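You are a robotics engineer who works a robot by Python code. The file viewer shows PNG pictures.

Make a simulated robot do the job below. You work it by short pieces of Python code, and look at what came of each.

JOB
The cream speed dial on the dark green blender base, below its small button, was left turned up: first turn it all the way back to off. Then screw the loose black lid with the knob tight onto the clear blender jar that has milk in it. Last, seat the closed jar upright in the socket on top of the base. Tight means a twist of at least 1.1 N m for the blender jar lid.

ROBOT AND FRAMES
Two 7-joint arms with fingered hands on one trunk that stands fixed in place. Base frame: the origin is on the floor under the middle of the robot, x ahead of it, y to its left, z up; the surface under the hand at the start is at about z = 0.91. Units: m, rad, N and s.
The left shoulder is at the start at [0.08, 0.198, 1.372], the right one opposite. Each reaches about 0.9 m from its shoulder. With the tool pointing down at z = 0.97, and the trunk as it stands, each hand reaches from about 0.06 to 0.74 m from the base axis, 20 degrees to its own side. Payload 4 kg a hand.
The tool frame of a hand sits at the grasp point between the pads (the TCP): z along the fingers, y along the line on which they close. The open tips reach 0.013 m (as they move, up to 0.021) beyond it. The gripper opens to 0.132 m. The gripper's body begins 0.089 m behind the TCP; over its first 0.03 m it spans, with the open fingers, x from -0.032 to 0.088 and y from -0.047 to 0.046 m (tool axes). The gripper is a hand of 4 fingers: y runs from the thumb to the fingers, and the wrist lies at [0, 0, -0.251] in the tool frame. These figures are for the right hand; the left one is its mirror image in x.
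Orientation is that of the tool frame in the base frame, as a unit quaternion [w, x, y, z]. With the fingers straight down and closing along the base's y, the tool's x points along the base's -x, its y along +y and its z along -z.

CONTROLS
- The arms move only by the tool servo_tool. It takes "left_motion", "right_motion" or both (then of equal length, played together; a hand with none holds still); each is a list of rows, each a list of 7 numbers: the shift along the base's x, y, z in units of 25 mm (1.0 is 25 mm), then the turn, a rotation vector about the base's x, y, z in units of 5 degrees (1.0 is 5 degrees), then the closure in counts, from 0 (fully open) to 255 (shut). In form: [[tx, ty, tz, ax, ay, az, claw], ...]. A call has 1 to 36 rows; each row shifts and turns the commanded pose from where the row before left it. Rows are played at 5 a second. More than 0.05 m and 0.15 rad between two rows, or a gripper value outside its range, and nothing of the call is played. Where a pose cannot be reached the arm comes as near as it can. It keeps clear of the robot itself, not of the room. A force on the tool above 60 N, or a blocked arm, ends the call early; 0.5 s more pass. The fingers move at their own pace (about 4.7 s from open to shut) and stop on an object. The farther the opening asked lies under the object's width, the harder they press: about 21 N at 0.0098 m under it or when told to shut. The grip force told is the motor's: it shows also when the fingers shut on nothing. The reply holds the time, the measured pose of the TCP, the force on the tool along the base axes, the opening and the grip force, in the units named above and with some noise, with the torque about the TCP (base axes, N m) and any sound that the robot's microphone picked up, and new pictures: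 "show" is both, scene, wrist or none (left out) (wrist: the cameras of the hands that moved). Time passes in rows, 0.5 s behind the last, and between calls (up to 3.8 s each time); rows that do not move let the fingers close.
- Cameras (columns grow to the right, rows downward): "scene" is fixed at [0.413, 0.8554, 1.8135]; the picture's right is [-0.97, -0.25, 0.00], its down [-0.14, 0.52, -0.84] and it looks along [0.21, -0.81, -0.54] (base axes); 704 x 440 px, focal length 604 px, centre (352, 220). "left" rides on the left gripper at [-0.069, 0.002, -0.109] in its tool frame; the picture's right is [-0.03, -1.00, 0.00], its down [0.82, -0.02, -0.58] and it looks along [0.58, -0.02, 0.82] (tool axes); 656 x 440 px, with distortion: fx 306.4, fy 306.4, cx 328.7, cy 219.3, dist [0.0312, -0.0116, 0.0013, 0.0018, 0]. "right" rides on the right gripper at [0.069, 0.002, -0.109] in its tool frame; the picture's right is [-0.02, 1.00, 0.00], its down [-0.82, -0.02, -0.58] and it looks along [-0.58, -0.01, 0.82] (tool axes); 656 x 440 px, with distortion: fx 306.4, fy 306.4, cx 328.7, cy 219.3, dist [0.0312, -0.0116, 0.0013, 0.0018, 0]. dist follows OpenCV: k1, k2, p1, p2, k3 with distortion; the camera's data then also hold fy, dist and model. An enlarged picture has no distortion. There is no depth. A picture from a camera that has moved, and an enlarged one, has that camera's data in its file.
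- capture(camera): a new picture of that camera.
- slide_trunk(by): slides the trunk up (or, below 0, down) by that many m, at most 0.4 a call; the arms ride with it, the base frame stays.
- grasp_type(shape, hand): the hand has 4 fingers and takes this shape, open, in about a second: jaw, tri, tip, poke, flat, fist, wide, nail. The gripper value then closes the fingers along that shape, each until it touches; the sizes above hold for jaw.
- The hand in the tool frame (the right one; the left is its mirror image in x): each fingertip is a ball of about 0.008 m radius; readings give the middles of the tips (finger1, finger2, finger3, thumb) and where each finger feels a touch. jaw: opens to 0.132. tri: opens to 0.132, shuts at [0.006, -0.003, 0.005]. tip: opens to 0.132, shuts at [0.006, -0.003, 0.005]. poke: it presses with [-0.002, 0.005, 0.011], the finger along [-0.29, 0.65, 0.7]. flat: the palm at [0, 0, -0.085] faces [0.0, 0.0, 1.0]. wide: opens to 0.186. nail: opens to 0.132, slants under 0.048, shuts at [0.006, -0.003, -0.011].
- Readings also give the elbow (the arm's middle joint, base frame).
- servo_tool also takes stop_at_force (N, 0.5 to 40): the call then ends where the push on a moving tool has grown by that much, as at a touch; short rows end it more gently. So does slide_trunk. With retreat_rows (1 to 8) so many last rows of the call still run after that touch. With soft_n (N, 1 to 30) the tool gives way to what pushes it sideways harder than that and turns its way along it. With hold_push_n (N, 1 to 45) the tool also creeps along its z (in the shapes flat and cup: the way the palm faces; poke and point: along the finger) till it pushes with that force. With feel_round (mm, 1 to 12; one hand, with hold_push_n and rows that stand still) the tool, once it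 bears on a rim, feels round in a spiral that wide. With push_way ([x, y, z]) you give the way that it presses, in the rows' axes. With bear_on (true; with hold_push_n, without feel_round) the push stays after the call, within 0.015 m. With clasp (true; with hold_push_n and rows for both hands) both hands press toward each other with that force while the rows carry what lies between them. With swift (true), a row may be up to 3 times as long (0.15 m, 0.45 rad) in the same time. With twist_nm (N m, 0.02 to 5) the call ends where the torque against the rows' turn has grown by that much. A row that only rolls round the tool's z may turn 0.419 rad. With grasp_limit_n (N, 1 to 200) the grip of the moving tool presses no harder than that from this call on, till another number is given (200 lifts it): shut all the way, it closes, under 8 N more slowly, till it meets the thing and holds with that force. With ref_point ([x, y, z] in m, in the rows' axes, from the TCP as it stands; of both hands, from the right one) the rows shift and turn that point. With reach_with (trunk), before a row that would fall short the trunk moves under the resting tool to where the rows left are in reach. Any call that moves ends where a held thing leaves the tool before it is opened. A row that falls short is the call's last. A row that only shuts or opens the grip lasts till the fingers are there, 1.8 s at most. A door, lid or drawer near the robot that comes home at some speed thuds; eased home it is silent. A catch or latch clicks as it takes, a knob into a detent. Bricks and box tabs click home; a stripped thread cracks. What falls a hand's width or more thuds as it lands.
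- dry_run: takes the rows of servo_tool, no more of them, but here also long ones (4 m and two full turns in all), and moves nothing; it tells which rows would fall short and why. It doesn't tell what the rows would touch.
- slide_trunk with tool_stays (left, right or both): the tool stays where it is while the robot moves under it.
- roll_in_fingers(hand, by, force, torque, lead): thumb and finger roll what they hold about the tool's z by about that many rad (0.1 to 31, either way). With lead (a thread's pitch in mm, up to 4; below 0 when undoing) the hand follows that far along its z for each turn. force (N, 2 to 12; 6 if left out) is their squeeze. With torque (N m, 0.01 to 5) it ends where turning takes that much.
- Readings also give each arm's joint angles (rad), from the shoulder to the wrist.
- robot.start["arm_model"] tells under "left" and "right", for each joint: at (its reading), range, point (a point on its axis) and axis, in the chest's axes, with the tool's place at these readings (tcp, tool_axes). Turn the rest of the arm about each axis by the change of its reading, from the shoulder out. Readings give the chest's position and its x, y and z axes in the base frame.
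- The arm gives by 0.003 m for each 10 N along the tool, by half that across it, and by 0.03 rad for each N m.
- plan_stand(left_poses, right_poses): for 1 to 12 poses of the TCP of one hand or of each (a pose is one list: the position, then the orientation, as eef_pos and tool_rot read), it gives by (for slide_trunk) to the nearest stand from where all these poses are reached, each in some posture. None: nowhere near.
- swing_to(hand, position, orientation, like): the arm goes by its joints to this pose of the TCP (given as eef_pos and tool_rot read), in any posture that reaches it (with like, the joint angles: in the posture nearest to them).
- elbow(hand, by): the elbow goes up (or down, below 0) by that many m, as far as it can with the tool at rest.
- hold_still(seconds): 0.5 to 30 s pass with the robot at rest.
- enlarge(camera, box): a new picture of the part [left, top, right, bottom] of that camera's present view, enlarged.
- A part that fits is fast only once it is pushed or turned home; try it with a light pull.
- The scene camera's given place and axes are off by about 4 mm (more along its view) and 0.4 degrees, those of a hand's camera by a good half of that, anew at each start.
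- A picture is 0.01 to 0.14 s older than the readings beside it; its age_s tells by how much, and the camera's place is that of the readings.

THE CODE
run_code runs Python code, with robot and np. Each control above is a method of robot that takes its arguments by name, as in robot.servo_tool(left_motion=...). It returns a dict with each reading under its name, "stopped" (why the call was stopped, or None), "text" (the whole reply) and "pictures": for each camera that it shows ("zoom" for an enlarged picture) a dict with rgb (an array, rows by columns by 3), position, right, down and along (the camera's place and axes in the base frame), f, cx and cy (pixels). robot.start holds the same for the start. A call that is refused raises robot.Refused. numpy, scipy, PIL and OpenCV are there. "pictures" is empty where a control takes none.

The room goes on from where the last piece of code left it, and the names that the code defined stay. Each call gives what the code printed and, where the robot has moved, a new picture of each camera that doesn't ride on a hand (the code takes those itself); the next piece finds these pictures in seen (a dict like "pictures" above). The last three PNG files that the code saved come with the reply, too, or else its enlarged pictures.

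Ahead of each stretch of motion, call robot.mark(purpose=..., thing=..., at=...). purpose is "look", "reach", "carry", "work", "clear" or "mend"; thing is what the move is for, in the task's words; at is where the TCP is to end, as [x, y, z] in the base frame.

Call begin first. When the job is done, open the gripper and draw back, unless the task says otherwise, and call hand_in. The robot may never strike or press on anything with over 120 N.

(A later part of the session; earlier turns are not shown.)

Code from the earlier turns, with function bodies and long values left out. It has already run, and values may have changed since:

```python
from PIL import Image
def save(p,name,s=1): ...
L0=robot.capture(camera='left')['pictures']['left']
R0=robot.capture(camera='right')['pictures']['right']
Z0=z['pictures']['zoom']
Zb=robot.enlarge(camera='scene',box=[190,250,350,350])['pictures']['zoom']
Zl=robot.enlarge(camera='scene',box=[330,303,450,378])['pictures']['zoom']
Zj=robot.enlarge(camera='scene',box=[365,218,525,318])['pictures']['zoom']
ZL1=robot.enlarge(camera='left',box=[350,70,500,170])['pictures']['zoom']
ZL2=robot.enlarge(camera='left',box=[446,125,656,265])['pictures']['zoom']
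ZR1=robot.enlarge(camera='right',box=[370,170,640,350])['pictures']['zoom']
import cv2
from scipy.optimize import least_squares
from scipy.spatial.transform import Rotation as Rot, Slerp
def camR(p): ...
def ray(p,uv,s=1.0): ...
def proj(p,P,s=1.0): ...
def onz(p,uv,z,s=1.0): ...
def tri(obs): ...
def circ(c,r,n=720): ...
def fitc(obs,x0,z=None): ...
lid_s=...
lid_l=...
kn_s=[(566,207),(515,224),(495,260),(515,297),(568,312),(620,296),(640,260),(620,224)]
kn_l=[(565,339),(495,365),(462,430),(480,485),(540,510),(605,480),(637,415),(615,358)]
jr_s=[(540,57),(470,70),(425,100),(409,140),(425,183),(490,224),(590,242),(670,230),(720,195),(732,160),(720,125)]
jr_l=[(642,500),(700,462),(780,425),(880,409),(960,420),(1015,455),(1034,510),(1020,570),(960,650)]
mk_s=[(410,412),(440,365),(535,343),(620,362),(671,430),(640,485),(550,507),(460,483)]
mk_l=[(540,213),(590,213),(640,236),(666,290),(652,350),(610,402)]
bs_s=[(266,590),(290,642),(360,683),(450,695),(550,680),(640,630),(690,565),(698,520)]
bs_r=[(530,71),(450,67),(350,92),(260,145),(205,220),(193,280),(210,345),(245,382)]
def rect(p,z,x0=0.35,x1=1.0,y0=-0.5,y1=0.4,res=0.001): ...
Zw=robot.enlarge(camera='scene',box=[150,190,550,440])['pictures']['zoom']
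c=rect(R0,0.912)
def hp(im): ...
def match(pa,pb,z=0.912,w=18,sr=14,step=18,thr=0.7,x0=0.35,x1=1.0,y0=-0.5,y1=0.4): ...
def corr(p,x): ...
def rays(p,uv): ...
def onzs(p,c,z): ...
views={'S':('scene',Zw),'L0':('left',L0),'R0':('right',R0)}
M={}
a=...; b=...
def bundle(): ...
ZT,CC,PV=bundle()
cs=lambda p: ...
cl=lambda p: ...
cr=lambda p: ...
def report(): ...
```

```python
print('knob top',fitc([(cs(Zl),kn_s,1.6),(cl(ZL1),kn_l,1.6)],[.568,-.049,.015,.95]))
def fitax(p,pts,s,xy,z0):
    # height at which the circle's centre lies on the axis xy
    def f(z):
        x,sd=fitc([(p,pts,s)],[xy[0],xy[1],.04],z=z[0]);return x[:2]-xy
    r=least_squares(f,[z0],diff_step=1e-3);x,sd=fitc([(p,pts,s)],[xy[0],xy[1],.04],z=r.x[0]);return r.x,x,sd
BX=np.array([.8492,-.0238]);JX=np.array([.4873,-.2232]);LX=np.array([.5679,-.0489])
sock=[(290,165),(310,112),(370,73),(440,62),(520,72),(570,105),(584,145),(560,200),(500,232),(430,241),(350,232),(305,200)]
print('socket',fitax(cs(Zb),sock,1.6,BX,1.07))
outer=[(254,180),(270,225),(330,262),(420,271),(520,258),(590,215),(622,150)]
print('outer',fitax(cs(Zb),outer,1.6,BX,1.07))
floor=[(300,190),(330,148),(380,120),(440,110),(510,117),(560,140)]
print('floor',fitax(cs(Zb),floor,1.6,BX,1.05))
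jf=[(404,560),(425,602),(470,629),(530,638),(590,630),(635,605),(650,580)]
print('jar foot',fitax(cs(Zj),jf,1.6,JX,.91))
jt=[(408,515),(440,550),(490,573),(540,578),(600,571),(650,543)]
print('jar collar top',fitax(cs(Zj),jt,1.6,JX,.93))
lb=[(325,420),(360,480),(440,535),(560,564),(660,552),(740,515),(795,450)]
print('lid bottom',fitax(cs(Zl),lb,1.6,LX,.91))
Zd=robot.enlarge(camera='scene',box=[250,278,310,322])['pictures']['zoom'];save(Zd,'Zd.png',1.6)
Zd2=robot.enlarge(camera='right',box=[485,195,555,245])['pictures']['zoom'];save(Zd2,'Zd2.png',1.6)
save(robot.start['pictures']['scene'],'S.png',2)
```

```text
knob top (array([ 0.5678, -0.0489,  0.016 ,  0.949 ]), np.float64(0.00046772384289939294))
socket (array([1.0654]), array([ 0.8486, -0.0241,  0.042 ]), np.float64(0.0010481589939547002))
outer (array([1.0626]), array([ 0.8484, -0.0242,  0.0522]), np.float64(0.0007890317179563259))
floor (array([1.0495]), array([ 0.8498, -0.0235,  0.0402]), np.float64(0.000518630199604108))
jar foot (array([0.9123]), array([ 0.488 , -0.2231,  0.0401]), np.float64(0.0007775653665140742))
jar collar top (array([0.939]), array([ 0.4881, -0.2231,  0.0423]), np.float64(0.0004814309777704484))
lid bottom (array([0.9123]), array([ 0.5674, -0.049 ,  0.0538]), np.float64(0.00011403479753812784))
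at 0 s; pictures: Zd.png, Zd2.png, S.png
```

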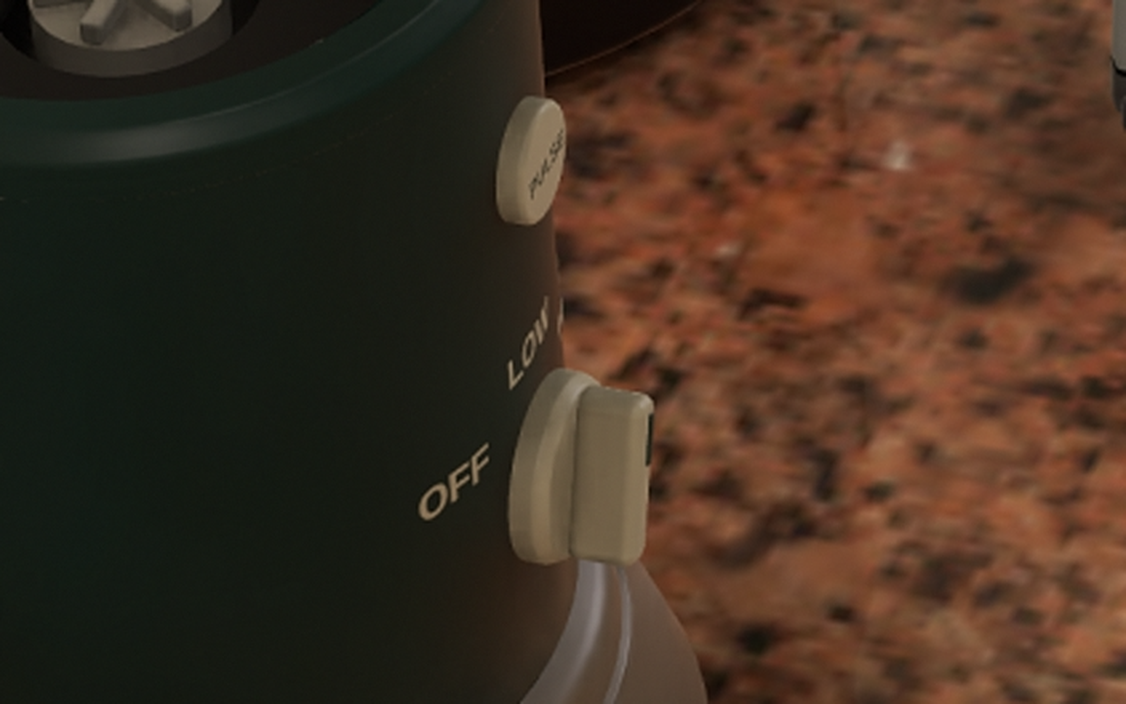

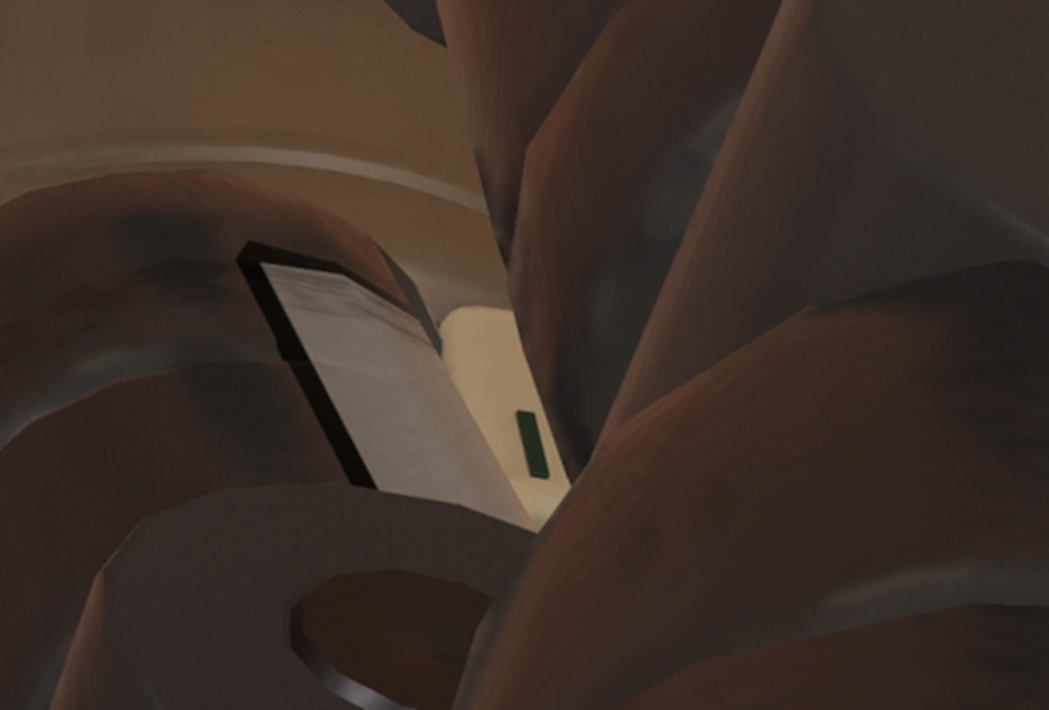

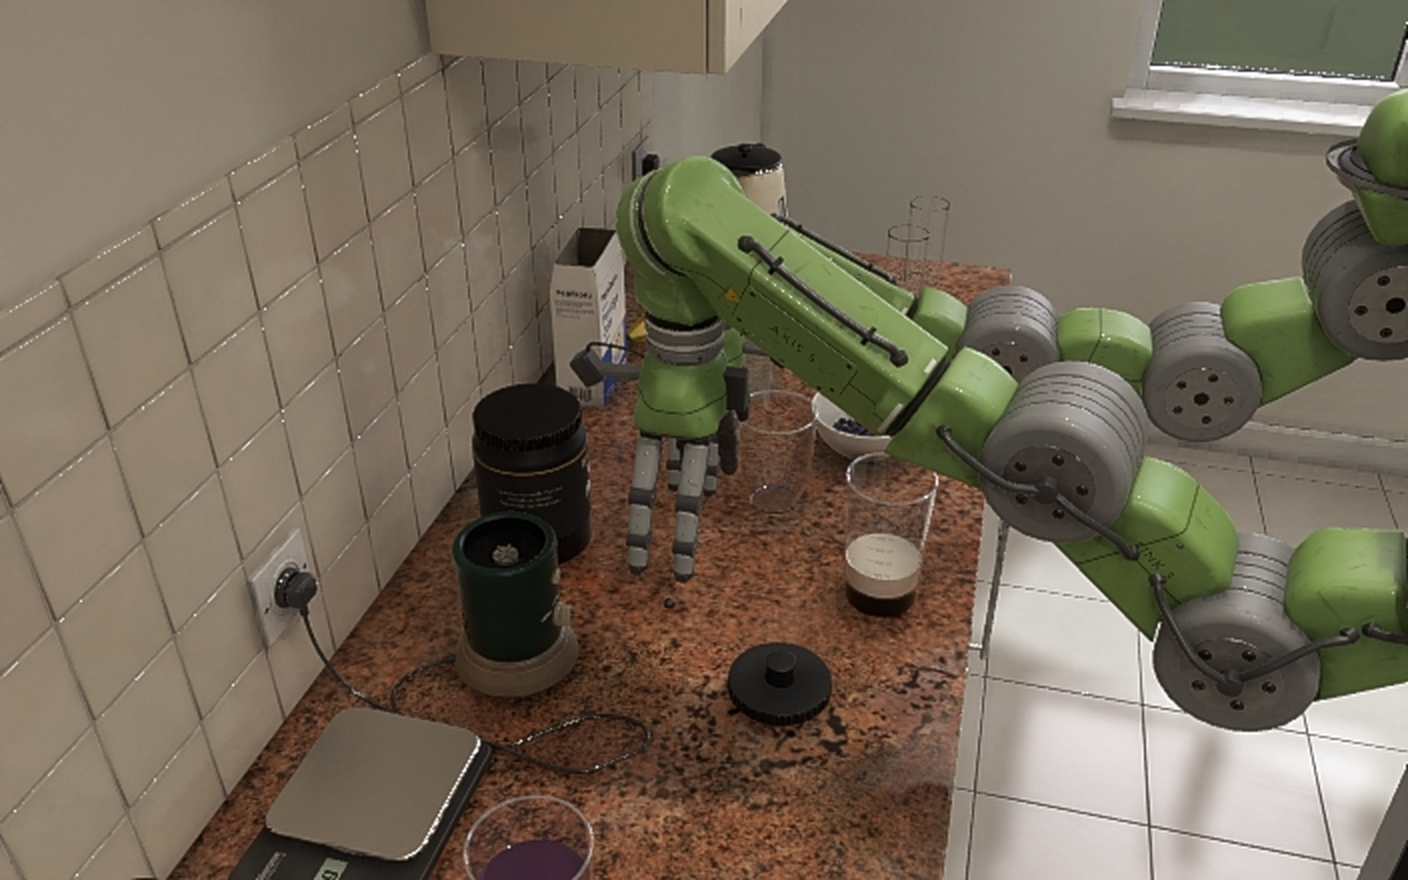

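```python
a=tri([(cs(Zd),(652,414),1.6),(cr(Zd2),(540,477),1.6)]);b=tri([(cs(Zd),(648,466),1.6),(cr(Zd2),(526,412),1.6)]);c=tri([(cs(Zd),(640,555),1.6),(cr(Zd2),(488,310),1.6)])
print(a,b,c,sep='\n')
for P in(a[0],b[0],c[0]):
    d=P[:2]-BX;print(np.linalg.norm(d),np.degrees(np.arctan2(d[1],-d[0])))
def oncyl(p,uv,s,c,r):
    o,d=ray(p,uv,s);e=o[:2]-c;A=d[:2]@d[:2];B=e@d[:2];C=e@e-r*r
    t=(-B-np.sqrt(B*B-A*C))/A;P=o+t*d;e=P[:2]-c;return P,np.degrees(np.arctan2(e[1],-e[0]))
print('OFF',oncyl(cs(Zd),(455,483),1.6,BX,.0525))
print('LOW',oncyl(cs(Zd),(528,345),1.6,BX,.0525))
print('pulse',oncyl(cs(Zd),(545,163),1.6,BX,.056))
S0=robot.start['pictures']['scene']
# other things
print('purple rim',fitc([(cs(S0),[(465,845),(490,807),(535,797),(575,812),(594,850)],2),(cl(L0),[(0,28),(50,82),(115,105),(165,92),(190,45),(185,5)],1.6)],[.68,.33,.04,1.02]))
print('empty cup rim',fitc([(cs(Z0),[(405,55),(420,37),(445,32),(478,42),(486,57),(470,74),(440,77),(415,70)],1),(cr(R0),[(15,5),(70,60),(105,125),(122,195),(105,248),(60,268),(5,270)],1.6)],[.65,-.38,.045,1.05]))
print('whey',onz(cs(S0),(528,410),1.08,2),'bowl',onz(cs(S0),(870,440),.93,2))
print('wall',onz(cr(R0),(650,527),ZT,1.6))
AM=robot.start['arm_model']
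def fk(h,q,ch,cR=None,full=False):
    m=AM[h];R=np.eye(3);t=np.zeros(3);pts=[]
    for i in range(7):
        p=np.array(m['point'][i]);ax=np.array(m['axis'][i]);ax=ax/np.linalg.norm(ax)
        pts.append(R@p+t)
        Ri=Rot.from_rotvec(ax*(q[i]-m['at'][i])).as_matrix()
        t=t+R@(p-Ri@p);R=R@Ri
    if cR is None:cR=CR0
    P=cR@(R@np.array(m['tcp'])+t)+ch;T=cR@R@np.array(m['tool_axes']).T
    if full:return P,T,np.array(pts)@cR.T+ch
    return P,T
CR0=np.array(robot.start['chest axes']).T;CH0=np.array(robot.start['chest position'])
def q2R(q):return Rot.from_quat([q[1],q[2],q[3],q[0]]).as_matrix()
def R2q(R):
    q=Rot.from_matrix(R).as_quat();return [float(q[3]),float(q[0]),float(q[1]),float(q[2])]
for h in('left','right'):
    P,T,pts=fk(h,robot.start[h+'_joint angles'],CH0,full=True);print(P,robot.start[h+'_eef_pos']);print(T);print(pts)
```

```text
(array([ 0.7837, -0.0271,  0.9915]), [np.float64(6.945186325343672e-05), np.float64(6.945186325319656e-05)])
(array([ 0.7837, -0.0246,  0.9848]), [np.float64(1.2352549419175203e-05), np.float64(1.2352549419251312e-05)])
(array([ 0.7842, -0.0209,  0.9728]), [np.float64(3.612605390607323e-05), np.float64(3.612605390615715e-05)])
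0.06558700034630005 -2.9199634412924285
0.06550183206615384 -0.7202526784703043
0.06505922629891203 2.5866433778609896
OFF (array([ 0.8009, -0.0031,  0.9964]), np.float64(23.197390133380654))
LOW (array([ 0.7968, -0.0201,  1.006 ]), np.float64(4.091876129879927))
pulse (array([ 0.7932, -0.022 ,  1.035 ]), np.float64(1.8754036158005816))
purple rim (array([0.6976, 0.2993, 0.0495, 1.0432]), np.float64(0.0013626591239923526))
empty cup rim (array([ 0.6403, -0.3699,  0.0487,  1.045 ]), np.float64(0.0012946074278530025))
whey [ 0.9097 -0.2445  1.08  ] bowl [ 0.5412 -0.5138  0.93  ]
wall [ 1.0426 -0.0799  0.9107]
[0.6205 0.0841 1.2337] [0.6313, 0.0827, 1.2267]
[[-1.     -0.0016  0.0098]
 [-0.0017  1.     -0.0006]
 [-0.0098 -0.0006 -1.    ]]
[[0.0803 0.1982 1.4728]
 [0.0803 0.1982 1.3728]
 [0.2068 0.1714 1.2655]
 [0.3386 0.1435 1.372 ]
 [0.4394 0.1221 1.3866]
 [0.6181 0.0842 1.485 ]
 [0.6188 0.0843 1.415 ]]
[ 0.6736 -0.1963  1.1116] [0.6825, -0.197, 1.104]
[[-1.      0.0009  0.0131]
 [ 0.0009  1.      0.0019]
 [-0.013   0.0019 -1.    ]]
[[ 0.0804 -0.1968  1.4728]
 [ 0.0803 -0.1968  1.3728]
 [ 0.2073 -0.1969  1.2628]
 [ 0.3791 -0.1967  1.2649]
 [ 0.4827 -0.1967  1.2742]
 [ 0.6703 -0.1968  1.363 ]
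 [ 0.6712 -0.1966  1.293 ]]
at 0 s; pictures: none, as the robot has not moved
```

```python
OFFS=np.array([0.010,-0.001,-0.007])
last=robot.start
cmd={h:[np.array(last[h+'_eef_pos'],float),q2R(last[h+'_tool_rot']),0.0] for h in('left','right')}
Rx=lambda d:Rot.from_euler('x',d,degrees=True).as_matrix()
Ry=lambda d:Rot.from_euler('y',d,degrees=True).as_matrix()
Rz=lambda d:Rot.from_euler('z',d,degrees=True).as_matrix()
DOWN=np.diag([-1.,1,-1])
def ease(t): return t*t*(3-2*t)
def trap(t,a=0.2):
    v=1/(1-a)
    return np.where(t<a,v*t*t/(2*a),np.where(t>1-a,1-v*(1-t)**2/(2*a),v*(t-a/2)))
def bez(P,t):
    P=[np.array(p,float) for p in P]
    while len(P)>1:P=[a*(1-t)+b*t for a,b in zip(P[:-1],P[1:])]
    return P[0]
def slerp(A,B,t):return Rot.from_rotvec(Rot.from_matrix(B@A.T).as_rotvec()*t).as_matrix()@A
def path(st,ctrl,R1,g1,n,rf=None):
    out=[]
    for i in range(1,n+1):
        s=float(trap(np.array(i/n)))
        out.append([bez([st[0]]+list(ctrl),s),rf(s) if rf else slerp(st[1],R1,s),st[2]+(g1-st[2])*i/n])
    return out
def rows(st,ps):
    out=[];p,R,_=st
    for P,T,g in ps:
        out.append([float(v) for v in np.r_[(P-p)/.025,np.degrees(Rot.from_matrix(T@R.T).as_rotvec())/5,g]]);p,R=P,T
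    return out
def ik(h,q0,P,T,ch,it=40):
    q=np.array(q0,float);rg=np.array(AM[h]['range'])
    for _ in range(it):
        p,R=fk(h,q,ch+OFFS);e=np.r_[P-p,0.3*Rot.from_matrix(T@R.T).as_rotvec()]
        if np.linalg.norm(e)<1e-4:break
        J=np.zeros((6,7))
        for i in range(7):
            d=q.copy();d[i]+=1e-4;p2,R2=fk(h,d,ch+OFFS);J[:,i]=np.r_[p2-p,0.3*Rot.from_matrix(R2@R.T).as_rotvec()]/1e-4
        for k in range(3):
            dq=J.T@np.linalg.solve(J@J.T+1e-4*np.eye(6),e)
            blk=((q<=rg[:,0]+1e-6)&(dq<0))|((q>=rg[:,1]-1e-6)&(dq>0))
            if not blk.any():break
            J[:,blk]=0
        dq*=min(1,0.2/np.abs(dq).max());q=np.clip(q+dq,rg[:,0],rg[:,1])
    return q,np.linalg.norm(e)
def sim(h,q,ps,ch=None,every=4):
    ch=np.array(last['chest position']) if ch is None else ch
    for i,(P,T,g) in enumerate(ps):
        q,e=ik(h,q,P,T,ch)
        if i%every==every-1 or i==len(ps)-1:
            pts=fk(h,q,ch+OFFS,full=True)[2]
            print(i,np.round(q,2),'err %.4f'%e,'tcp',np.round(P,3),'j3',np.round(pts[2],2),'el',np.round(pts[3],2),'wr',np.round(pts[5],2))
    return q
DC=np.array([0.7838,-0.0238,0.9825])
def Rdial(ang,tilt=20): return Rx(ang)@Ry(-(90-tilt))@DOWN   # ang: clockwise from up as the robot sees it
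print(Rdial(18))
Rd=Rdial(18);pre=DC-0.06*Rd[:,2]
p1=path(cmd['left'],[[0.64,0.03,1.10],pre],Rd,0,18)
q=sim('left',last['left_joint angles'],p1)
p2=path(p1[-1],[DC],Rd,0,4);q=sim('left',q,p2)
p3=path(p2[-1],[DC],Rdial(-65),0,14);qd=sim('left',q,p3)
r=robot.dry_run(left_motion=rows(cmd['left'],p1+p2+p3));print(r)
```

```text
[[-0.342   0.      0.9397]
 [ 0.2904  0.9511  0.1057]
 [-0.8937  0.309  -0.3253]]
3 [-0.27  0.56  1.2   0.42  1.91  2.69 -2.51] err 0.0000 tcp [0.636 0.066 1.189] j3 [0.18 0.17 1.22] el [0.33 0.13 1.29] wr [0.59 0.06 1.44]
7 [-0.4   0.24  0.99  1.    2.08  2.2  -2.15] err 0.0000 tcp [0.653 0.036 1.123] j3 [0.13 0.18 1.2 ] el [0.28 0.12 1.18] wr [0.53 0.01 1.34]
11 [-0.5   0.13  0.71  1.21  2.17  1.57 -1.74] err 0.0000 tcp [0.683 0.004 1.062] j3 [0.11 0.19 1.2 ] el [0.24 0.11 1.11] wr [ 0.49 -0.02  1.22]
15 [-0.56  0.21  0.41  1.11  2.    1.01 -1.21] err 0.0000 tcp [ 0.721 -0.026  1.01 ] j3 [0.12 0.18 1.2 ] el [0.23 0.11 1.09] wr [ 0.49 -0.05  1.1 ]
17 [-0.56  0.25  0.36  1.07  1.92  0.93 -1.1 ] err 0.0000 tcp [ 0.727 -0.03   1.002] j3 [0.13 0.17 1.2 ] el [0.23 0.11 1.09] wr [ 0.49 -0.06  1.08]
3 [-0.5   0.5   0.19  0.83  1.87  0.77 -0.91] err 0.0000 tcp [ 0.784 -0.024  0.982] j3 [0.16 0.16 1.22] el [0.28 0.09 1.11] wr [ 0.55 -0.05  1.06]
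3 [-0.45  0.43  0.23  0.92  2.12  0.65 -0.78] err 0.0000 tcp [ 0.784 -0.024  0.982] j3 [0.15 0.17 1.21] el [0.27 0.11 1.1 ] wr [ 0.55 -0.02  1.07]
7 [-0.37  0.37  0.22  0.98  2.51  0.41 -0.55] err 0.0000 tcp [ 0.784 -0.024  0.983] j3 [0.15 0.18 1.21] el [0.26 0.13 1.09] wr [0.55 0.02 1.06]
11 [-0.31  0.25  0.52  0.65  2.86  0.03 -0.24] err 0.0001 tcp [ 0.784 -0.024  0.982] j3 [0.13 0.18 1.2 ] el [0.27 0.14 1.11] wr [0.55 0.05 1.03]
13 [-0.3   0.24  0.57  0.57  2.86 -0.06 -0.11] err 0.0000 tcp [ 0.784 -0.024  0.982] j3 [0.13 0.19 1.2 ] el [0.27 0.14 1.11] wr [0.55 0.05 1.02]
{'stopped': None, 'text': 'every row is in reach\nleft fingertips at the last pose, as now bent (base frame): [[0.793, 0.022, 0.923], [0.781, -0.009, 0.908], [0.781, -0.072, 1.042], [0.793, -0.041, 1.056]]', 'every row is in reach': '', 'left fingertips at the last pose, as now bent (base frame)': [[0.793, 0.022, 0.923], [0.781, -0.009, 0.908], [0.781, -0.072, 1.042], [0.793, -0.041, 1.056]], 'pictures': {}}
at 0 s; pictures: scene
```

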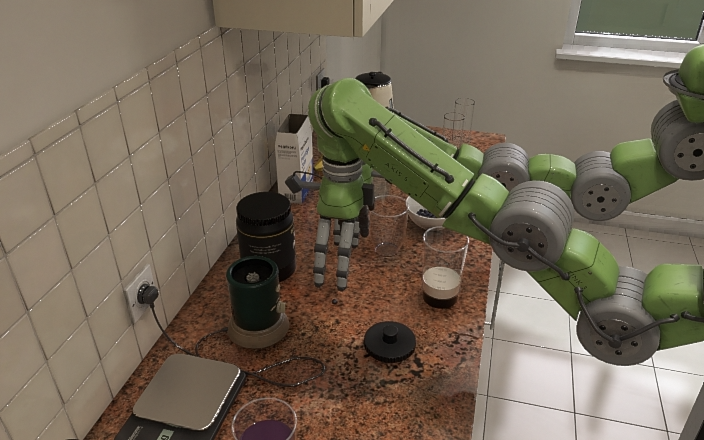

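```python
OBJ={'jar':(JX,.05,1.075),'lid':(LX,.055,.928),'knob':(LX,.017,.95),'base':(BX,.054,1.066),'cup':((.64,-.37),.05,1.046),'purple':((.698,.30),.05,1.045),'whey':((.905,-.235),.065,1.10),'bowl':((.54,-.52),.09,.98)}
def handpts(h,P,T,g=0):
    s=1 if h=='right' else -1;w=0.074-(0.066*g/255);L=[]
    for x in(-.018,.018):
        for y in(-1,1):
            for t in np.linspace(0,1,6):L.append([x,y*(w*t+.035*(1-t)+.012*np.sin(np.pi*t)),-.085+.09*t,.013-.004*t])
    for z in(-.11,-.135):
        for y in(-.018,.018):L.append([0,y,z,.037])
    L+=[[s*.069,0,-.115,.024],[-s*.04,0,-.13,.02],[0,0,-.165,.038],[0,0,-.2,.045],[0,0,-.251,.06]]
    L=np.array(L);return np.c_[L[:,:3]@T.T+P,L[:,3]]
def armpts(pts):
    L=[]
    for a,b,ra,rb in((1,2,.07,.075),(2,3,.075,.07),(3,5,.07,.05)):
        for t in np.linspace(0,1,6):L.append(np.r_[pts[a]*(1-t)+pts[b]*t,ra*(1-t)+rb*t])
    return np.array(L)
def clear(S):
    out={}
    for n,(c,r,z) in OBJ.items():
        dr=np.hypot(S[:,0]-c[0],S[:,1]-c[1])-r;dz=S[:,2]-z
        d=np.where((dr>0)&(dz>0),np.hypot(dr,dz),np.maximum(dr,dz))-S[:,3];out[n]=d.min()
    dx=.383-S[:,0];dz=S[:,2]-.911
    out['top']=(np.where((dx>0)&(dz>0),np.hypot(dx,dz),np.maximum(dx,dz))-S[:,3]).min()
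    return out
def check(pl=None,pr=None,q0=None,st=None,every=5):
    ch=np.array(last['chest position']);n=len(pl or pr);st=st or cmd
    q=dict(q0 or {h:last[h+'_joint angles'] for h in('left','right')});mins={}
    for i in range(n):
        S={}
        for h,ps in(('left',pl),('right',pr)):
            P,T,g=ps[i] if ps else st[h]
            q[h],e=ik(h,q[h],P,T,ch);pts=fk(h,q[h],ch+OFFS,full=True)[2]
            S[h]=np.r_[handpts(h,P,T,g),armpts(pts)]
            if ps:
                if i%every==every-1 or i==n-1:print(h[0],i,np.round(q[h],2),'err %.3f'%e,np.round(P,3),'el',np.round(pts[3],2))
                for k,v in clear(S[h]).items():mins[h[0]+'-'+k]=min(mins.get(h[0]+'-'+k,(9,0)),(round(float(v),3),i))
        A,B=S['left'],S['right'];d=(np.linalg.norm(A[:,None,:3]-B[None,:,:3],axis=2)-A[:,None,3]-B[None,:,3]).min()
        mins['arms']=min(mins.get('arms',(9,0)),(round(float(d),3),i))
    print({k:v for k,v in mins.items() if v[0]<.08});return q
def Rside(yaw,tilt=10):return Rz(yaw)@Ry(-(90-tilt))@DOWN
def Rdial(ang,tilt=19,off=15):return Rx(ang+off)@Ry(-(90-tilt))@DOWN@Rz(-off)
Rd=Rdial(18);pre=DC-0.06*Rd[:,2];print(Rd)
Rj=Rside(50);JG=np.r_[JX,1.003];jpre=JG-0.085*Rj[:,2]
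pl=path(cmd['left'],[[0.635,0.07,1.15],[0.66,-0.01,1.04],pre],Rd,190,22)
pr=path(cmd['right'],[[0.62,-0.22,1.19],[0.40,-0.33,1.20],jpre],Rj,0,22)
q1=check(pl,pr,every=3)
print(robot.dry_run(left_motion=rows(cmd['left'],pl),right_motion=rows(cmd['right'],pr))['text'])
st={'left':pl[-1],'right':pr[-1]}
p2=path(pl[-1],[DC],Rd,190,4);p3=path(p2[-1],[DC],Rdial(-62),240,10)
q2=check(p2+p3,None,q1,st,every=2)
r2=path(pr[-1],[JG],Rj,0,4);r3=path(r2[-1],[JG+[0,0,.2],np.r_[BX,1.18]],Rside(30),50,8);r4=path(r3[-1],[np.r_[BX,1.14]],Rside(30),50,2)
sim('right',q1['right'],r2+r3+r4,every=2)
print(robot.dry_run(right_motion=rows(cmd['right'],pr+r2+r3+r4))['text'])
```

```text
[[-0.3145 -0.0843  0.9455]
 [ 0.2804  0.9434  0.1773]
 [-0.9069  0.3208 -0.273 ]]
l 2 [-0.23  0.75  1.2   0.16  1.87  2.79 -2.6 ] err 0.000 [0.632 0.08  1.213] el [0.34 0.14 1.34]
r 2 [0.02 0.7  0.71 0.7  2.   2.74 0.34] err 0.000 [ 0.67  -0.202  1.118] el [ 0.37 -0.2   1.24]
l 5 [-0.3   0.44  1.2   0.58  1.93  2.59 -2.43] err 0.000 [0.637 0.066 1.173] el [0.32 0.13 1.26]
r 5 [0.13 0.3  1.06 0.95 2.08 2.84 0.13] err 0.000 [ 0.624 -0.222  1.148] el [ 0.31 -0.23  1.21]
l 8 [-0.39  0.24  1.05  0.94  2.03  2.27 -2.18] err 0.000 [0.646 0.045 1.129] el [0.29 0.12 1.19]
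r 8 [ 0.33 -0.01  1.14  1.34  2.35  2.85 -0.  ] err 0.000 [ 0.563 -0.249  1.163] el [ 0.25 -0.25  1.16]
l 11 [-0.48  0.14  0.86  1.13  2.1   1.88 -1.9 ] err 0.000 [0.661 0.02  1.085] el [0.25 0.11 1.14]
r 11 [ 0.6  -0.13  0.91  1.75  2.81  2.75 -0.05] err 0.000 [ 0.503 -0.275  1.157] el [ 0.19 -0.27  1.1 ]
l 14 [-0.56  0.13  0.67  1.17  2.08  1.5  -1.58] err 0.000 [ 0.681 -0.005  1.046] el [0.23 0.11 1.11]
r 14 [ 0.76 -0.09  0.58  2.01  2.86  2.86 -0.33] err 0.053 [ 0.454 -0.293  1.126] el [ 0.16 -0.26  1.07]
l 17 [-0.6   0.21  0.47  1.08  1.92  1.15 -1.21] err 0.000 [ 0.708 -0.025  1.014] el [0.23 0.1  1.09]
r 17 [ 1.49 -1.15  1.66  0.11  2.86  2.86 -1.89] err 0.287 [ 0.431 -0.296  1.068] el [ 0.09 -0.16  1.17]
l 20 [-0.61  0.3   0.33  0.99  1.74  0.99 -0.94] err 0.000 [ 0.726 -0.034  1.   ] el [0.24 0.1  1.09]
r 20 [ 1.5  -1.15  1.66  0.03  2.86  2.86 -2.08] err 0.295 [ 0.433 -0.288  1.021] el [ 0.09 -0.16  1.17]
l 21 [-0.61  0.31  0.32  0.98  1.72  0.98 -0.92] err 0.000 [ 0.727 -0.034  0.999] el [0.24 0.1  1.09]
r 21 [ 1.5  -1.15  1.66  0.03  2.86  2.86 -2.08] err 0.293 [ 0.433 -0.287  1.018] el [ 0.09 -0.16  1.17]
{'l-jar': (0.034, 21), 'l-lid': (0.05, 21), 'l-knob': (0.029, 21), 'l-base': (0.051, 21), 'l-top': (0.053, 20), 'r-jar': (0.044, 15), 'r-cup': (0.066, 0), 'r-top': (0.042, 21)}
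right hand would fall short: row 14, 15, 16, 17, 18, 19, 20, 21, 22 (row 14: joint 5, 6 at its end (1 is at the shoulder); short by 0.019 m and 0.087 rad; another posture of the arm reaches the last pose; with reach_with the robot looks for a place from which the rows are in reach)
left fingertips at the last pose, as now bent (base frame): [[0.73, 0.032, 1.038], [0.718, 0.042, 1.006], [0.731, -0.098, 0.958], [0.742, -0.108, 0.991]]
right fingertips at the last pose, as now bent (base frame): [[0.377, -0.238, 0.999], [0.381, -0.234, 1.035], [0.495, -0.329, 1.035], [0.491, -0.334, 1.0]]
l 1 [-0.56  0.43  0.25  0.87  1.7   0.91 -0.83] err 0.000 [ 0.755 -0.029  0.991] el [0.26 0.09 1.1 ]
l 3 [-0.53  0.57  0.15  0.74  1.64  0.83 -0.7 ] err 0.000 [ 0.784 -0.024  0.982] el [0.29 0.08 1.12]
l 5 [-0.51  0.52  0.18  0.8   1.78  0.78 -0.65] err 0.000 [ 0.784 -0.024  0.982] el [0.28 0.09 1.11]
l 7 [-0.46  0.44  0.22  0.9   2.03  0.66 -0.51] err 0.000 [ 0.784 -0.024  0.983] el [0.27 0.11 1.1 ]
l 9 [-0.41  0.39  0.23  0.96  2.27  0.51 -0.34] err 0.000 [ 0.784 -0.024  0.983] el [0.27 0.12 1.09]
l 11 [-0.36  0.37  0.21  0.98  2.51  0.34 -0.15] err 0.000 [ 0.784 -0.024  0.982] el [0.26 0.13 1.09]
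l 13 [-0.34  0.37  0.19  0.98  2.63  0.24 -0.06] err 0.000 [ 0.784 -0.024  0.982] el [0.26 0.14 1.09]
{'l-jar': (0.037, 0), 'l-lid': (0.039, 2), 'l-knob': (0.028, 0), 'l-base': (-0.009, 9), 'l-top': (0.031, 12), 'arms': (0.074, 3)}
1 [ 1.51 -1.15  1.66  0.03  2.86  2.86 -2.12] err 0.2844 tcp [ 0.46  -0.255  1.01 ] j3 [ 0.08 -0.04  1.3 ] el [ 0.09 -0.16  1.17] wr [ 0.1  -0.28  0.89]
3 [ 1.52 -1.15  1.66  0.03  2.86  2.86 -2.15] err 0.2829 tcp [ 0.487 -0.223  1.003] j3 [ 0.08 -0.04  1.3 ] el [ 0.09 -0.16  1.17] wr [ 0.09 -0.28  0.89]
5 [ 1.55 -1.15  1.66  0.03  2.86  2.86 -2.27] err 0.3024 tcp [ 0.5   -0.216  1.07 ] j3 [ 0.09 -0.04  1.3 ] el [ 0.09 -0.16  1.17] wr [ 0.09 -0.28  0.89]
7 [ 1.7  -1.15  1.66  0.03  2.86  2.86 -2.36] err 0.3782 tcp [ 0.578 -0.173  1.147] j3 [ 0.11 -0.05  1.3 ] el [ 0.1  -0.16  1.17] wr [ 0.08 -0.28  0.89]
9 [ 1.76 -1.15  1.66  0.03  2.86  2.86 -2.74] err 0.5279 tcp [ 0.726 -0.092  1.181] j3 [ 0.12 -0.05  1.3 ] el [ 0.1  -0.16  1.17] wr [ 0.07 -0.28  0.89]
11 [ 1.83 -1.15  1.66  0.03  2.86  2.86 -2.91] err 0.6550 tcp [ 0.849 -0.024  1.18 ] j3 [ 0.13 -0.05  1.3 ] el [ 0.1  -0.16  1.17] wr [ 0.07 -0.28  0.89]
13 [ 1.84 -1.15  1.66  0.03  2.86  2.86 -2.86] err 0.6379 tcp [ 0.849 -0.024  1.14 ] j3 [ 0.13 -0.05  1.3 ] el [ 0.1  -0.16  1.17] wr [ 0.07 -0.28  0.89]
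right hand would fall short: row 14, 15, 16, 17, 18, 19, 20, 21, 22, 23, 24, 25, 26, 27, 28, 29, 30, 31, 32, 33, 34, 35, 36 (row 14: joint 5, 6 at its end (1 is at the shoulder); short by 0.02 m and 0.087 rad; another posture of the arm reaches the last pose; with reach_with the robot looks for a place from which the rows are in reach)
right fingertips at the last pose, as now bent (base frame): [[0.813, 0.041, 1.122], [0.818, 0.044, 1.157], [0.892, -0.084, 1.157], [0.887, -0.087, 1.122]]
at 0 s; pictures: scene
```

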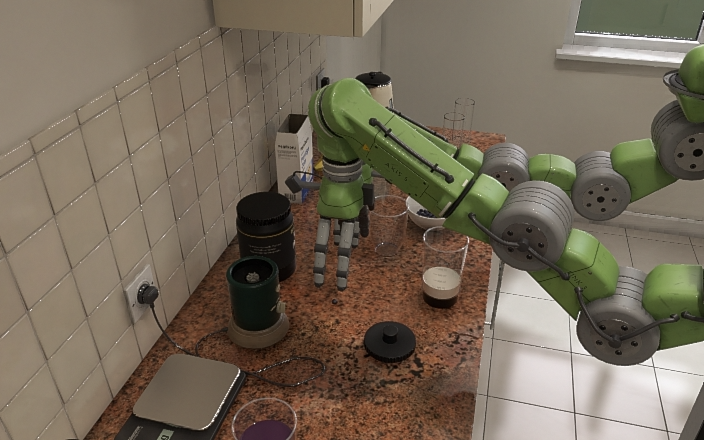

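```python
o,d=ray(cs(S0),(438,55),2);Pc=o+d*(1.043-o[0])/d[0];print('cabinet back corner',Pc,'front',onz(cs(S0),(724,72),Pc[2],2))
print('box',onz(cs(S0),(580,405),ZT,2))
def Rside(yaw,tilt=0):return Rz(yaw)@Ry(-(90-tilt))@DOWN@Rz(180)
Rj=Rside(50);JG=np.r_[JX,1.008];jpre=JG-0.085*Rj[:,2];print(Rj)
ch=np.array(last['chest position'])
qg,e=ik('right',[.7,-.2,.5,1.5,2.2,-1.9,.6],JG,Rj,ch);print(qg,e)
qp,e=ik('right',qg,jpre,Rj,ch);print(qp,e)
jhi=jpre+[0,-0.01,0.10]
qh,e=ik('right',qp,jhi,Rj,ch);print(qh,e)
q0=np.array(last['right_joint angles'])
for s in np.linspace(0,1,13):
    q=q0+(qh-q0)*s;P,T,pts=fk('right',q,ch+OFFS,full=True);print(round(s,2),np.round(q,2),np.round(P,3),np.round(T[:,2],2),np.round(pts[5],2))
```

```text
cabinet back corner [ 1.043  -0.3872  1.4371] front [ 0.7203 -0.4054  1.4371]
box [ 0.9579 -0.5294  0.9107]
[[ 0.      0.766   0.6428]
 [ 0.     -0.6428  0.766 ]
 [ 1.      0.     -0.    ]]
[ 0.7471 -0.2717  0.4211  1.4239  2.2227 -1.981   0.6543] 7.64946476434068e-07
[ 1.0027 -0.2349  0.4431  1.3577  2.475  -2.3941  0.9006] 4.7539610061252255e-05
[ 1.0184 -0.2818  0.6087  1.5284  2.5727 -2.3987  1.208 ] 1.0874499039435184e-05
0.0 [0.   0.86 0.52 0.64 2.02 2.66 0.45] [ 0.684 -0.197  1.105] [ 0.01  0.   -1.  ] [ 0.68 -0.2   1.36]
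0.08 [0.08 0.76 0.52 0.71 2.07 2.24 0.52] [ 0.711 -0.316  1.088] [ 0.17 -0.27 -0.95] [ 0.67 -0.25  1.33]
0.17 [0.17 0.67 0.53 0.79 2.12 1.82 0.58] [ 0.735 -0.42   1.097] [ 0.34 -0.5  -0.79] [ 0.65 -0.29  1.3 ]
0.25 [0.25 0.57 0.54 0.86 2.16 1.4  0.64] [ 0.751 -0.502  1.127] [ 0.5  -0.66 -0.56] [ 0.62 -0.34  1.27]
0.33 [0.34 0.48 0.55 0.94 2.21 0.98 0.71] [ 0.755 -0.556  1.172] [ 0.64 -0.72 -0.28] [ 0.6  -0.38  1.24]
0.42 [0.42 0.38 0.55 1.01 2.25 0.56 0.77] [ 0.746 -0.58   1.221] [ 0.74 -0.68  0.01] [ 0.56 -0.41  1.22]
0.5 [0.51 0.29 0.56 1.08 2.3  0.13 0.83] [ 0.723 -0.575  1.266] [ 0.79 -0.54  0.28] [ 0.52 -0.44  1.2 ]
0.58 [ 0.59  0.19  0.57  1.16  2.34 -0.29  0.89] [ 0.687 -0.544  1.296] [ 0.81 -0.32  0.48] [ 0.48 -0.46  1.18]
0.67 [ 0.68  0.1   0.58  1.23  2.39 -0.71  0.96] [ 0.642 -0.494  1.306] [ 0.8  -0.05  0.59] [ 0.44 -0.48  1.16]
0.75 [ 0.76  0.    0.59  1.31  2.44 -1.13  1.02] [ 0.591 -0.434  1.29 ] [0.77 0.23 0.59] [ 0.4  -0.49  1.14]
0.83 [ 0.85 -0.09  0.59  1.38  2.48 -1.55  1.08] [ 0.537 -0.375  1.249] [0.73 0.48 0.48] [ 0.35 -0.5   1.13]
0.92 [ 0.93 -0.19  0.6   1.45  2.53 -1.98  1.15] [ 0.484 -0.327  1.186] [0.69 0.67 0.27] [ 0.31 -0.5   1.12]
1.0 [ 1.02 -0.28  0.61  1.53  2.57 -2.4   1.21] [ 0.433 -0.298  1.108] [ 0.64  0.77 -0.  ] [ 0.27 -0.49  1.11]
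at 0 s; pictures: none, as the robot has not moved
```

```python
from scipy.interpolate import PchipInterpolator
def resample(dense,n,a=0.12):
    d=[0]
    for A,B in zip(dense[:-1],dense[1:]):
        d.append(d[-1]+np.hypot(np.linalg.norm(B[0]-A[0])/.05,np.linalg.norm(Rot.from_matrix(B[1]@A[1].T).as_rotvec())/.15))
    d=np.array(d);out=[]
    for i in range(1,n+1):
        u=np.interp(float(trap(np.array(i/n),a))*d[-1],d,np.arange(len(d)));k=min(int(u),len(d)-2);f=u-k
        A,B=dense[k],dense[k+1];out.append([A[0]*(1-f)+B[0]*f,slerp(A[1],B[1],f),A[2]*(1-f)+B[2]*f])
    return out
def mx(r):r=np.array(r);return round(np.linalg.norm(r[:,:3],axis=1).max()*.025,4),round(np.radians(np.linalg.norm(r[:,3:6],axis=1).max()*5),4)
K=np.array([q0,[0.05,0.25,0.95,0.95,2.05,1.5,0.62],[0.25,-0.05,0.85,1.35,2.05,0.1,0.85],[0.62,-0.2,0.72,1.48,2.12,-1.25,1.1],qh])
sp=PchipInterpolator([0,.25,.5,.75,1],K)
dense=[]
Pa,Ta=fk('right',q0,ch+OFFS)
for s in np.linspace(0,1,101):
    P,T=fk('right',sp(s),ch+OFFS);dense.append([P+(cmd['right'][0]-Pa)*(1-s),slerp(np.eye(3),cmd['right'][1]@Ta.T,1-s)@T,0])
pr=resample(dense,36);print(mx(rows(cmd['right'],pr)))
TIP=np.array([-0.006,-0.003,0.005])
pre=DC-Rd@TIP-0.05*Rd[:,2]
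pl=path(cmd['left'],[[0.635,0.07,1.15],[0.66,-0.01,1.04],pre],Rd,190,36)
q1=check(pl,pr,every=3)
print(robot.dry_run(left_motion=rows(cmd['left'],pl),right_motion=rows(cmd['right'],pr))['text'])
```

```text
(np.float64(0.0373), np.float64(0.1406))
l 2 [-0.22  0.84  1.16  0.08  1.87  2.83 -2.63] err 0.000 [0.632 0.082 1.222] el [0.35 0.14 1.36]
r 2 [0.   0.79 0.54 0.72 1.99 2.58 0.43] err 0.000 [ 0.689 -0.222  1.101] el [ 0.38 -0.2   1.24]
l 5 [-0.24  0.68  1.22  0.24  1.88  2.77 -2.58] err 0.000 [0.633 0.078 1.206] el [0.34 0.14 1.32]
r 5 [0.01 0.62 0.58 0.96 1.97 2.28 0.43] err 0.000 [ 0.709 -0.288  1.118] el [ 0.36 -0.2   1.2 ]
l 8 [-0.28  0.48  1.21  0.51  1.91  2.64 -2.47] err 0.000 [0.636 0.069 1.181] el [0.32 0.13 1.27]
r 8 [0.03 0.5  0.57 1.18 1.99 1.9  0.46] err 0.000 [ 0.727 -0.348  1.163] el [ 0.33 -0.21  1.17]
l 11 [-0.34  0.33  1.14  0.76  1.97  2.46 -2.33] err 0.000 [0.641 0.058 1.153] el [0.3  0.12 1.23]
r 11 [0.06 0.39 0.52 1.35 2.04 1.45 0.52] err 0.000 [ 0.739 -0.388  1.215] el [ 0.31 -0.21  1.14]
l 14 [-0.39  0.23  1.04  0.96  2.04  2.25 -2.17] err 0.000 [0.647 0.044 1.126] el [0.28 0.12 1.19]
r 14 [0.12 0.3  0.48 1.48 2.1  0.99 0.57] err 0.000 [ 0.735 -0.405  1.283] el [ 0.28 -0.22  1.11]
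l 17 [-0.45  0.16  0.93  1.09  2.08  2.01 -1.99] err 0.000 [0.656 0.029 1.099] el [0.26 0.11 1.15]
r 17 [0.19 0.21 0.46 1.59 2.22 0.52 0.56] err 0.000 [ 0.713 -0.395  1.347] el [ 0.26 -0.23  1.09]
l 20 [-0.5   0.13  0.82  1.15  2.11  1.77 -1.81] err 0.000 [0.666 0.014 1.072] el [0.25 0.11 1.13]
r 20 [ 0.28 -0.21  1.11  1.16  2.7  -0.13  0.26] err 0.000 [ 0.684 -0.358  1.374] el [ 0.2  -0.23  1.12]
l 23 [-0.55  0.12  0.7   1.17  2.09  1.53 -1.62] err 0.000 [ 0.68  -0.     1.048] el [0.23 0.11 1.11]
r 23 [ 0.43 -0.43  1.39  0.92  2.37 -0.73  0.7 ] err 0.000 [ 0.649 -0.32   1.345] el [ 0.17 -0.23  1.15]
l 26 [-0.58  0.15  0.58  1.13  2.03  1.3  -1.4 ] err 0.000 [ 0.695 -0.013  1.025] el [0.23 0.11 1.1 ]
r 26 [ 0.59 -0.51  1.38  0.93  2.26 -1.22  0.87] err 0.000 [ 0.605 -0.297  1.275] el [ 0.15 -0.24  1.14]
l 29 [-0.59  0.22  0.44  1.06  1.9   1.1  -1.15] err 0.000 [ 0.713 -0.023  1.007] el [0.23 0.1  1.09]
r 29 [ 0.75 -0.56  1.35  0.95  2.26 -1.71  0.96] err 0.000 [ 0.544 -0.287  1.194] el [ 0.13 -0.24  1.13]
l 32 [-0.59  0.28  0.35  1.    1.77  0.99 -0.97] err 0.000 [ 0.725 -0.028  0.996] el [0.24 0.1  1.09]
r 32 [ 0.94 -0.6   1.31  0.96  2.43 -2.23  1.  ] err 0.000 [ 0.463 -0.292  1.129] el [ 0.11 -0.23  1.12]
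l 35 [-0.59  0.31  0.31  0.97  1.72  0.96 -0.9 ] err 0.000 [ 0.73  -0.029  0.993] el [0.24 0.1  1.09]
r 35 [ 1.02 -0.62  1.3   0.96  2.52 -2.42  1.  ] err 0.000 [ 0.433 -0.298  1.108] el [ 0.11 -0.23  1.12]
{'l-jar': (0.04, 33), 'l-lid': (0.044, 35), 'l-knob': (0.024, 34), 'l-base': (0.049, 35), 'l-top': (0.047, 34), 'r-jar': (0.043, 32), 'r-cup': (0.055, 2)}
every row is in reach
left fingertips at the last pose, as now bent (base frame): [[0.732, 0.037, 1.032], [0.721, 0.047, 1.0], [0.734, -0.092, 0.952], [0.745, -0.102, 0.984]]
right fingertips at the last pose, as now bent (base frame): [[0.492, -0.342, 1.127], [0.492, -0.342, 1.091], [0.378, -0.247, 1.09], [0.378, -0.247, 1.126]]
at 0 s; pictures: scene
```

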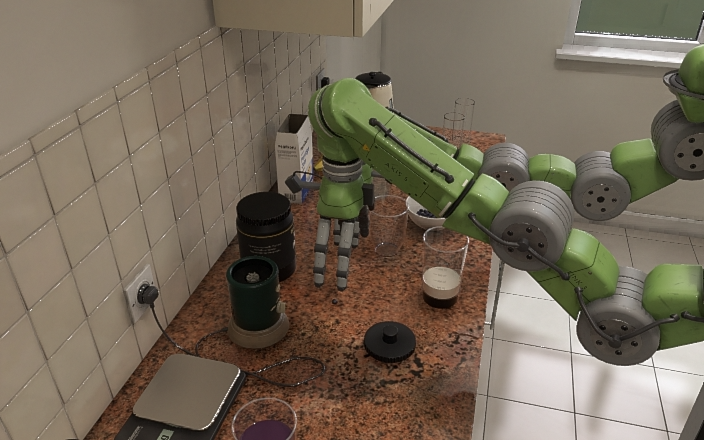

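```python
def armq(h,W,pitch,seed):
    def f(x):
        q=np.r_[x,0,0,0];pts=fk(h,q,ch+OFFS,full=True)[2]
        return np.r_[pts[5]-W,0.2*(x[1:].sum()-2.012-np.radians(pitch-25))]
    return least_squares(f,seed).x
def rpath(pc,j5c=2.0):
    Ws=[[0.60,-0.235,1.315],[0.47,-0.32,1.215],[0.36,-0.41,1.14]]
    ps=[(25+pc)/2+2,pc,(pc+16)/2-2];ws=[[2.02,1.45,.62],[j5c,0.1,2.9-j5c],[2.1,-1.25,1.1]]
    K=[q0]+[np.r_[armq('right',np.array(W),p,[.2,.1,.8,1.2]),w] for W,p,w in zip(Ws,ps,ws)]+[qh]
    sp=PchipInterpolator([0,.25,.5,.75,1],np.array(K));dense=[]
    for s in np.linspace(0,1,101):
        P,T=fk('right',sp(s),ch+OFFS);dense.append([P+(cmd['right'][0]-Pa)*(1-s),slerp(np.eye(3),cmd['right'][1]@Ta.T,1-s)@T,0])
    return resample(dense,36),np.array(K)
for pc in(0,8,14,20,26,32,40):
    pr,K=rpath(pc)
    try:t=robot.dry_run(right_motion=rows(cmd['right'],pr))['text'].split('\n')[0][:200]
    except Exception as e:t=str(e)
    print(pc,mx(rows(cmd['right'],pr)),'zmax',max(p[0][2] for p in pr),np.round(K[2],2),t)
pr,K=rpath(20);q1=check(pl,pr,every=3)
```

```text
0 (np.float64(0.0294), np.float64(0.1374)) zmax 1.2201443964760916 [ 0.31 -0.46  2.02  0.02  2.    0.1   0.9 ] right hand would fall short: row 19, 20, 21, 22, 23, 24, 25, 26, 27, 28, 29, 30, 31, 32, 33, 34 (row 19: joint 5 at its end (1 is at the shoulder); short by 0.008 m and 0.07 rad; another posture of th
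8 (np.float64(0.0311), np.float64(0.137)) zmax 1.2648263922474303 [ 0.31 -0.49  1.79  0.42  2.    0.1   0.9 ] right hand would fall short: row 19, 20, 21, 22, 23, 24 (row 19: joint 5 at its end (1 is at the shoulder); short by 0.005 m and 0.035 rad; another posture of the arm reaches the last pose; with reach
14 (np.float64(0.0318), np.float64(0.1386)) zmax 1.2976914967027933 [ 0.31 -0.45  1.57  0.69  2.    0.1   0.9 ] every row is in reach
20 (np.float64(0.0318), np.float64(0.1402)) zmax 1.3180015579135687 [ 0.31 -0.36  1.33  0.96  2.    0.1   0.9 ] every row is in reach
26 (np.float64(0.0315), np.float64(0.1416)) zmax 1.3305540057418952 [ 0.31 -0.22  1.03  1.22  2.    0.1   0.9 ] every row is in reach
32 (np.float64(0.0323), np.float64(0.138)) zmax 1.3402640242575843 [ 0.31 -0.03  0.66  1.51  2.    0.1   0.9 ] every row is in reach
40 (np.float64(0.0355), np.float64(0.1479)) zmax 1.369955959867317 [ 0.31  0.42 -0.21  2.04  2.    0.1   0.9 ] right hand would fall short: row 22, 25, 26, 28, 29, 30, 31, 32 (row 22: the arm can't take that pose from this posture; short by 0.012 m and 0.105 rad; another posture of the arm reaches the last pos
l 2 [-0.22  0.84  1.16  0.08  1.87  2.83 -2.63] err 0.000 [0.632 0.082 1.222] el [0.35 0.14 1.36]
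r 2 [0.   0.82 0.54 0.68 1.98 2.59 0.42] err 0.000 [ 0.69  -0.222  1.108] el [ 0.39 -0.2   1.25]
l 5 [-0.24  0.68  1.22  0.24  1.88  2.77 -2.58] err 0.000 [0.633 0.078 1.206] el [0.34 0.14 1.32]
r 5 [0.01 0.72 0.58 0.84 1.92 2.34 0.38] err 0.000 [ 0.712 -0.29   1.134] el [ 0.37 -0.2   1.23]
l 8 [-0.28  0.48  1.21  0.51  1.91  2.64 -2.47] err 0.000 [0.636 0.069 1.181] el [0.32 0.13 1.27]
r 8 [0.04 0.61 0.57 1.03 1.93 1.99 0.38] err 0.000 [ 0.731 -0.358  1.172] el [ 0.35 -0.21  1.2 ]
l 11 [-0.34  0.33  1.14  0.76  1.97  2.46 -2.33] err 0.000 [0.641 0.058 1.153] el [0.3  0.12 1.23]
r 11 [0.09 0.45 0.52 1.21 2.   1.52 0.41] err 0.000 [ 0.743 -0.41   1.186] el [ 0.32 -0.22  1.15]
l 14 [-0.39  0.23  1.04  0.96  2.04  2.25 -2.17] err 0.000 [0.647 0.044 1.126] el [0.28 0.12 1.19]
r 14 [0.17 0.24 0.47 1.42 2.15 0.97 0.43] err 0.000 [ 0.729 -0.436  1.208] el [ 0.26 -0.23  1.1 ]
l 17 [-0.45  0.16  0.93  1.09  2.08  2.01 -1.99] err 0.000 [0.656 0.029 1.099] el [0.26 0.11 1.15]
r 17 [0.27 0.07 0.5  1.58 2.47 0.5  0.26] err 0.000 [ 0.701 -0.424  1.263] el [ 0.22 -0.23  1.08]
l 20 [-0.5   0.13  0.82  1.15  2.11  1.77 -1.81] err 0.000 [0.666 0.014 1.072] el [0.25 0.11 1.13]
r 20 [ 0.37 -0.53  1.66  0.67  2.62 -0.27  0.38] err 0.000 [ 0.675 -0.39   1.318] el [ 0.17 -0.23  1.18]
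l 23 [-0.55  0.12  0.7   1.17  2.09  1.53 -1.62] err 0.000 [ 0.68  -0.     1.048] el [0.23 0.11 1.11]
r 23 [ 0.51 -0.66  1.66  0.72  2.3  -0.78  0.76] err 0.000 [ 0.635 -0.347  1.29 ] el [ 0.14 -0.23  1.17]
l 26 [-0.58  0.15  0.58  1.13  2.03  1.3  -1.4 ] err 0.000 [ 0.695 -0.013  1.025] el [0.23 0.11 1.1 ]
r 26 [ 0.65 -0.75  1.62  0.75  2.25 -1.26  0.86] err 0.000 [ 0.585 -0.31   1.222] el [ 0.12 -0.22  1.16]
l 29 [-0.59  0.22  0.44  1.06  1.9   1.1  -1.15] err 0.000 [ 0.713 -0.023  1.007] el [0.23 0.1  1.09]
r 29 [ 0.8  -0.78  1.58  0.77  2.27 -1.75  0.91] err 0.000 [ 0.52  -0.286  1.161] el [ 0.11 -0.22  1.16]
l 32 [-0.59  0.28  0.35  1.    1.77  0.99 -0.97] err 0.000 [ 0.725 -0.028  0.996] el [0.24 0.1  1.09]
r 32 [ 0.96 -0.73  1.54  0.75  2.42 -2.25  0.92] err 0.000 [ 0.453 -0.289  1.121] el [ 0.11 -0.23  1.15]
l 35 [-0.59  0.31  0.31  0.97  1.72  0.96 -0.9 ] err 0.000 [ 0.73  -0.029  0.993] el [0.24 0.1  1.09]
r 35 [ 1.02 -0.7   1.52  0.73  2.49 -2.42  0.91] err 0.000 [ 0.433 -0.298  1.108] el [ 0.11 -0.23  1.15]
{'l-jar': (0.04, 33), 'l-lid': (0.044, 35), 'l-knob': (0.024, 34), 'l-base': (0.049, 35), 'l-top': (0.047, 34), 'r-jar': (0.04, 14), 'r-cup': (0.062, 1)}
at 0 s; pictures: scene
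```

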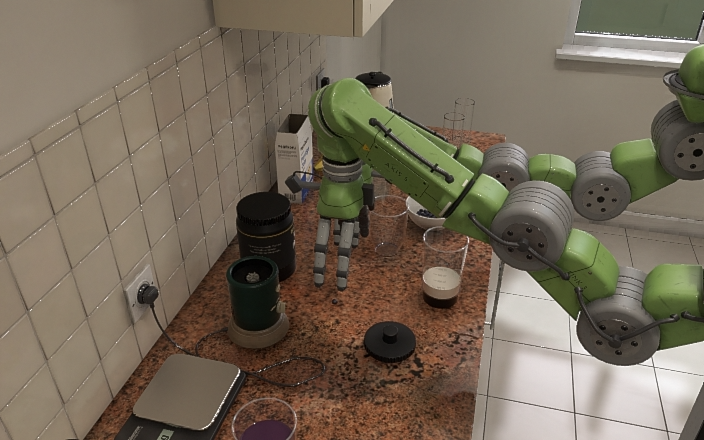

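```python
Zc=robot.enlarge(camera='scene',box=[270,130,470,255])['pictures']['zoom'];save(Zc,'Zc.png',1.6)
Zc2=robot.enlarge(camera='right',box=[0,120,240,280])['pictures']['zoom'];save(Zc2,'Zc2.png',1.6)
for z in(1.0,1.045,1.08,1.12):print(onz(cr(R0),(40,314),z,1.6))
pr,K=rpath(24)
for i in range(4,24,2):
    S=handpts('right',*pr[i]);k=np.argmin(S[:,2]-S[:,3]);k2=np.argmax(S[:,2]+S[:,3]);print(i,S[k],S[k2])
```

```text
[ 0.7333 -0.4317  1.    ]
[ 0.7079 -0.3806  1.045 ]
[ 0.6882 -0.3408  1.08  ]
[ 0.6656 -0.2954  1.12  ]
4 [ 0.686  -0.1957  1.1041  0.009 ] [ 0.6554 -0.202   1.3693  0.06  ]
6 [ 0.7017 -0.2506  1.1159  0.009 ] [ 0.6362 -0.2093  1.3715  0.06  ]
8 [ 0.7154 -0.3072  1.1282  0.009 ] [ 0.6181 -0.2194  1.3609  0.06  ]
10 [ 0.7261 -0.363   1.1269  0.009 ] [ 0.6027 -0.2327  1.3248  0.06  ]
12 [ 0.7315 -0.4102  1.1154  0.009 ] [ 0.5803 -0.2515  1.268   0.06  ]
14 [ 0.7283 -0.4423  1.1374  0.009 ] [ 0.7356 -0.4242  1.2888  0.0098]
16 [ 0.5072 -0.2951  1.2178  0.06  ] [ 0.7184 -0.4168  1.327   0.009 ]
18 [ 0.477  -0.3137  1.2151  0.06  ] [ 0.6693 -0.4179  1.3685  0.009 ]
20 [ 0.4535 -0.3343  1.214   0.06  ] [ 0.643  -0.3792  1.3969  0.009 ]
22 [ 0.4258 -0.3592  1.196   0.06  ] [ 0.6152 -0.3368  1.383   0.009 ]
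at 0 s; pictures: Zc.png, Zc2.png
```

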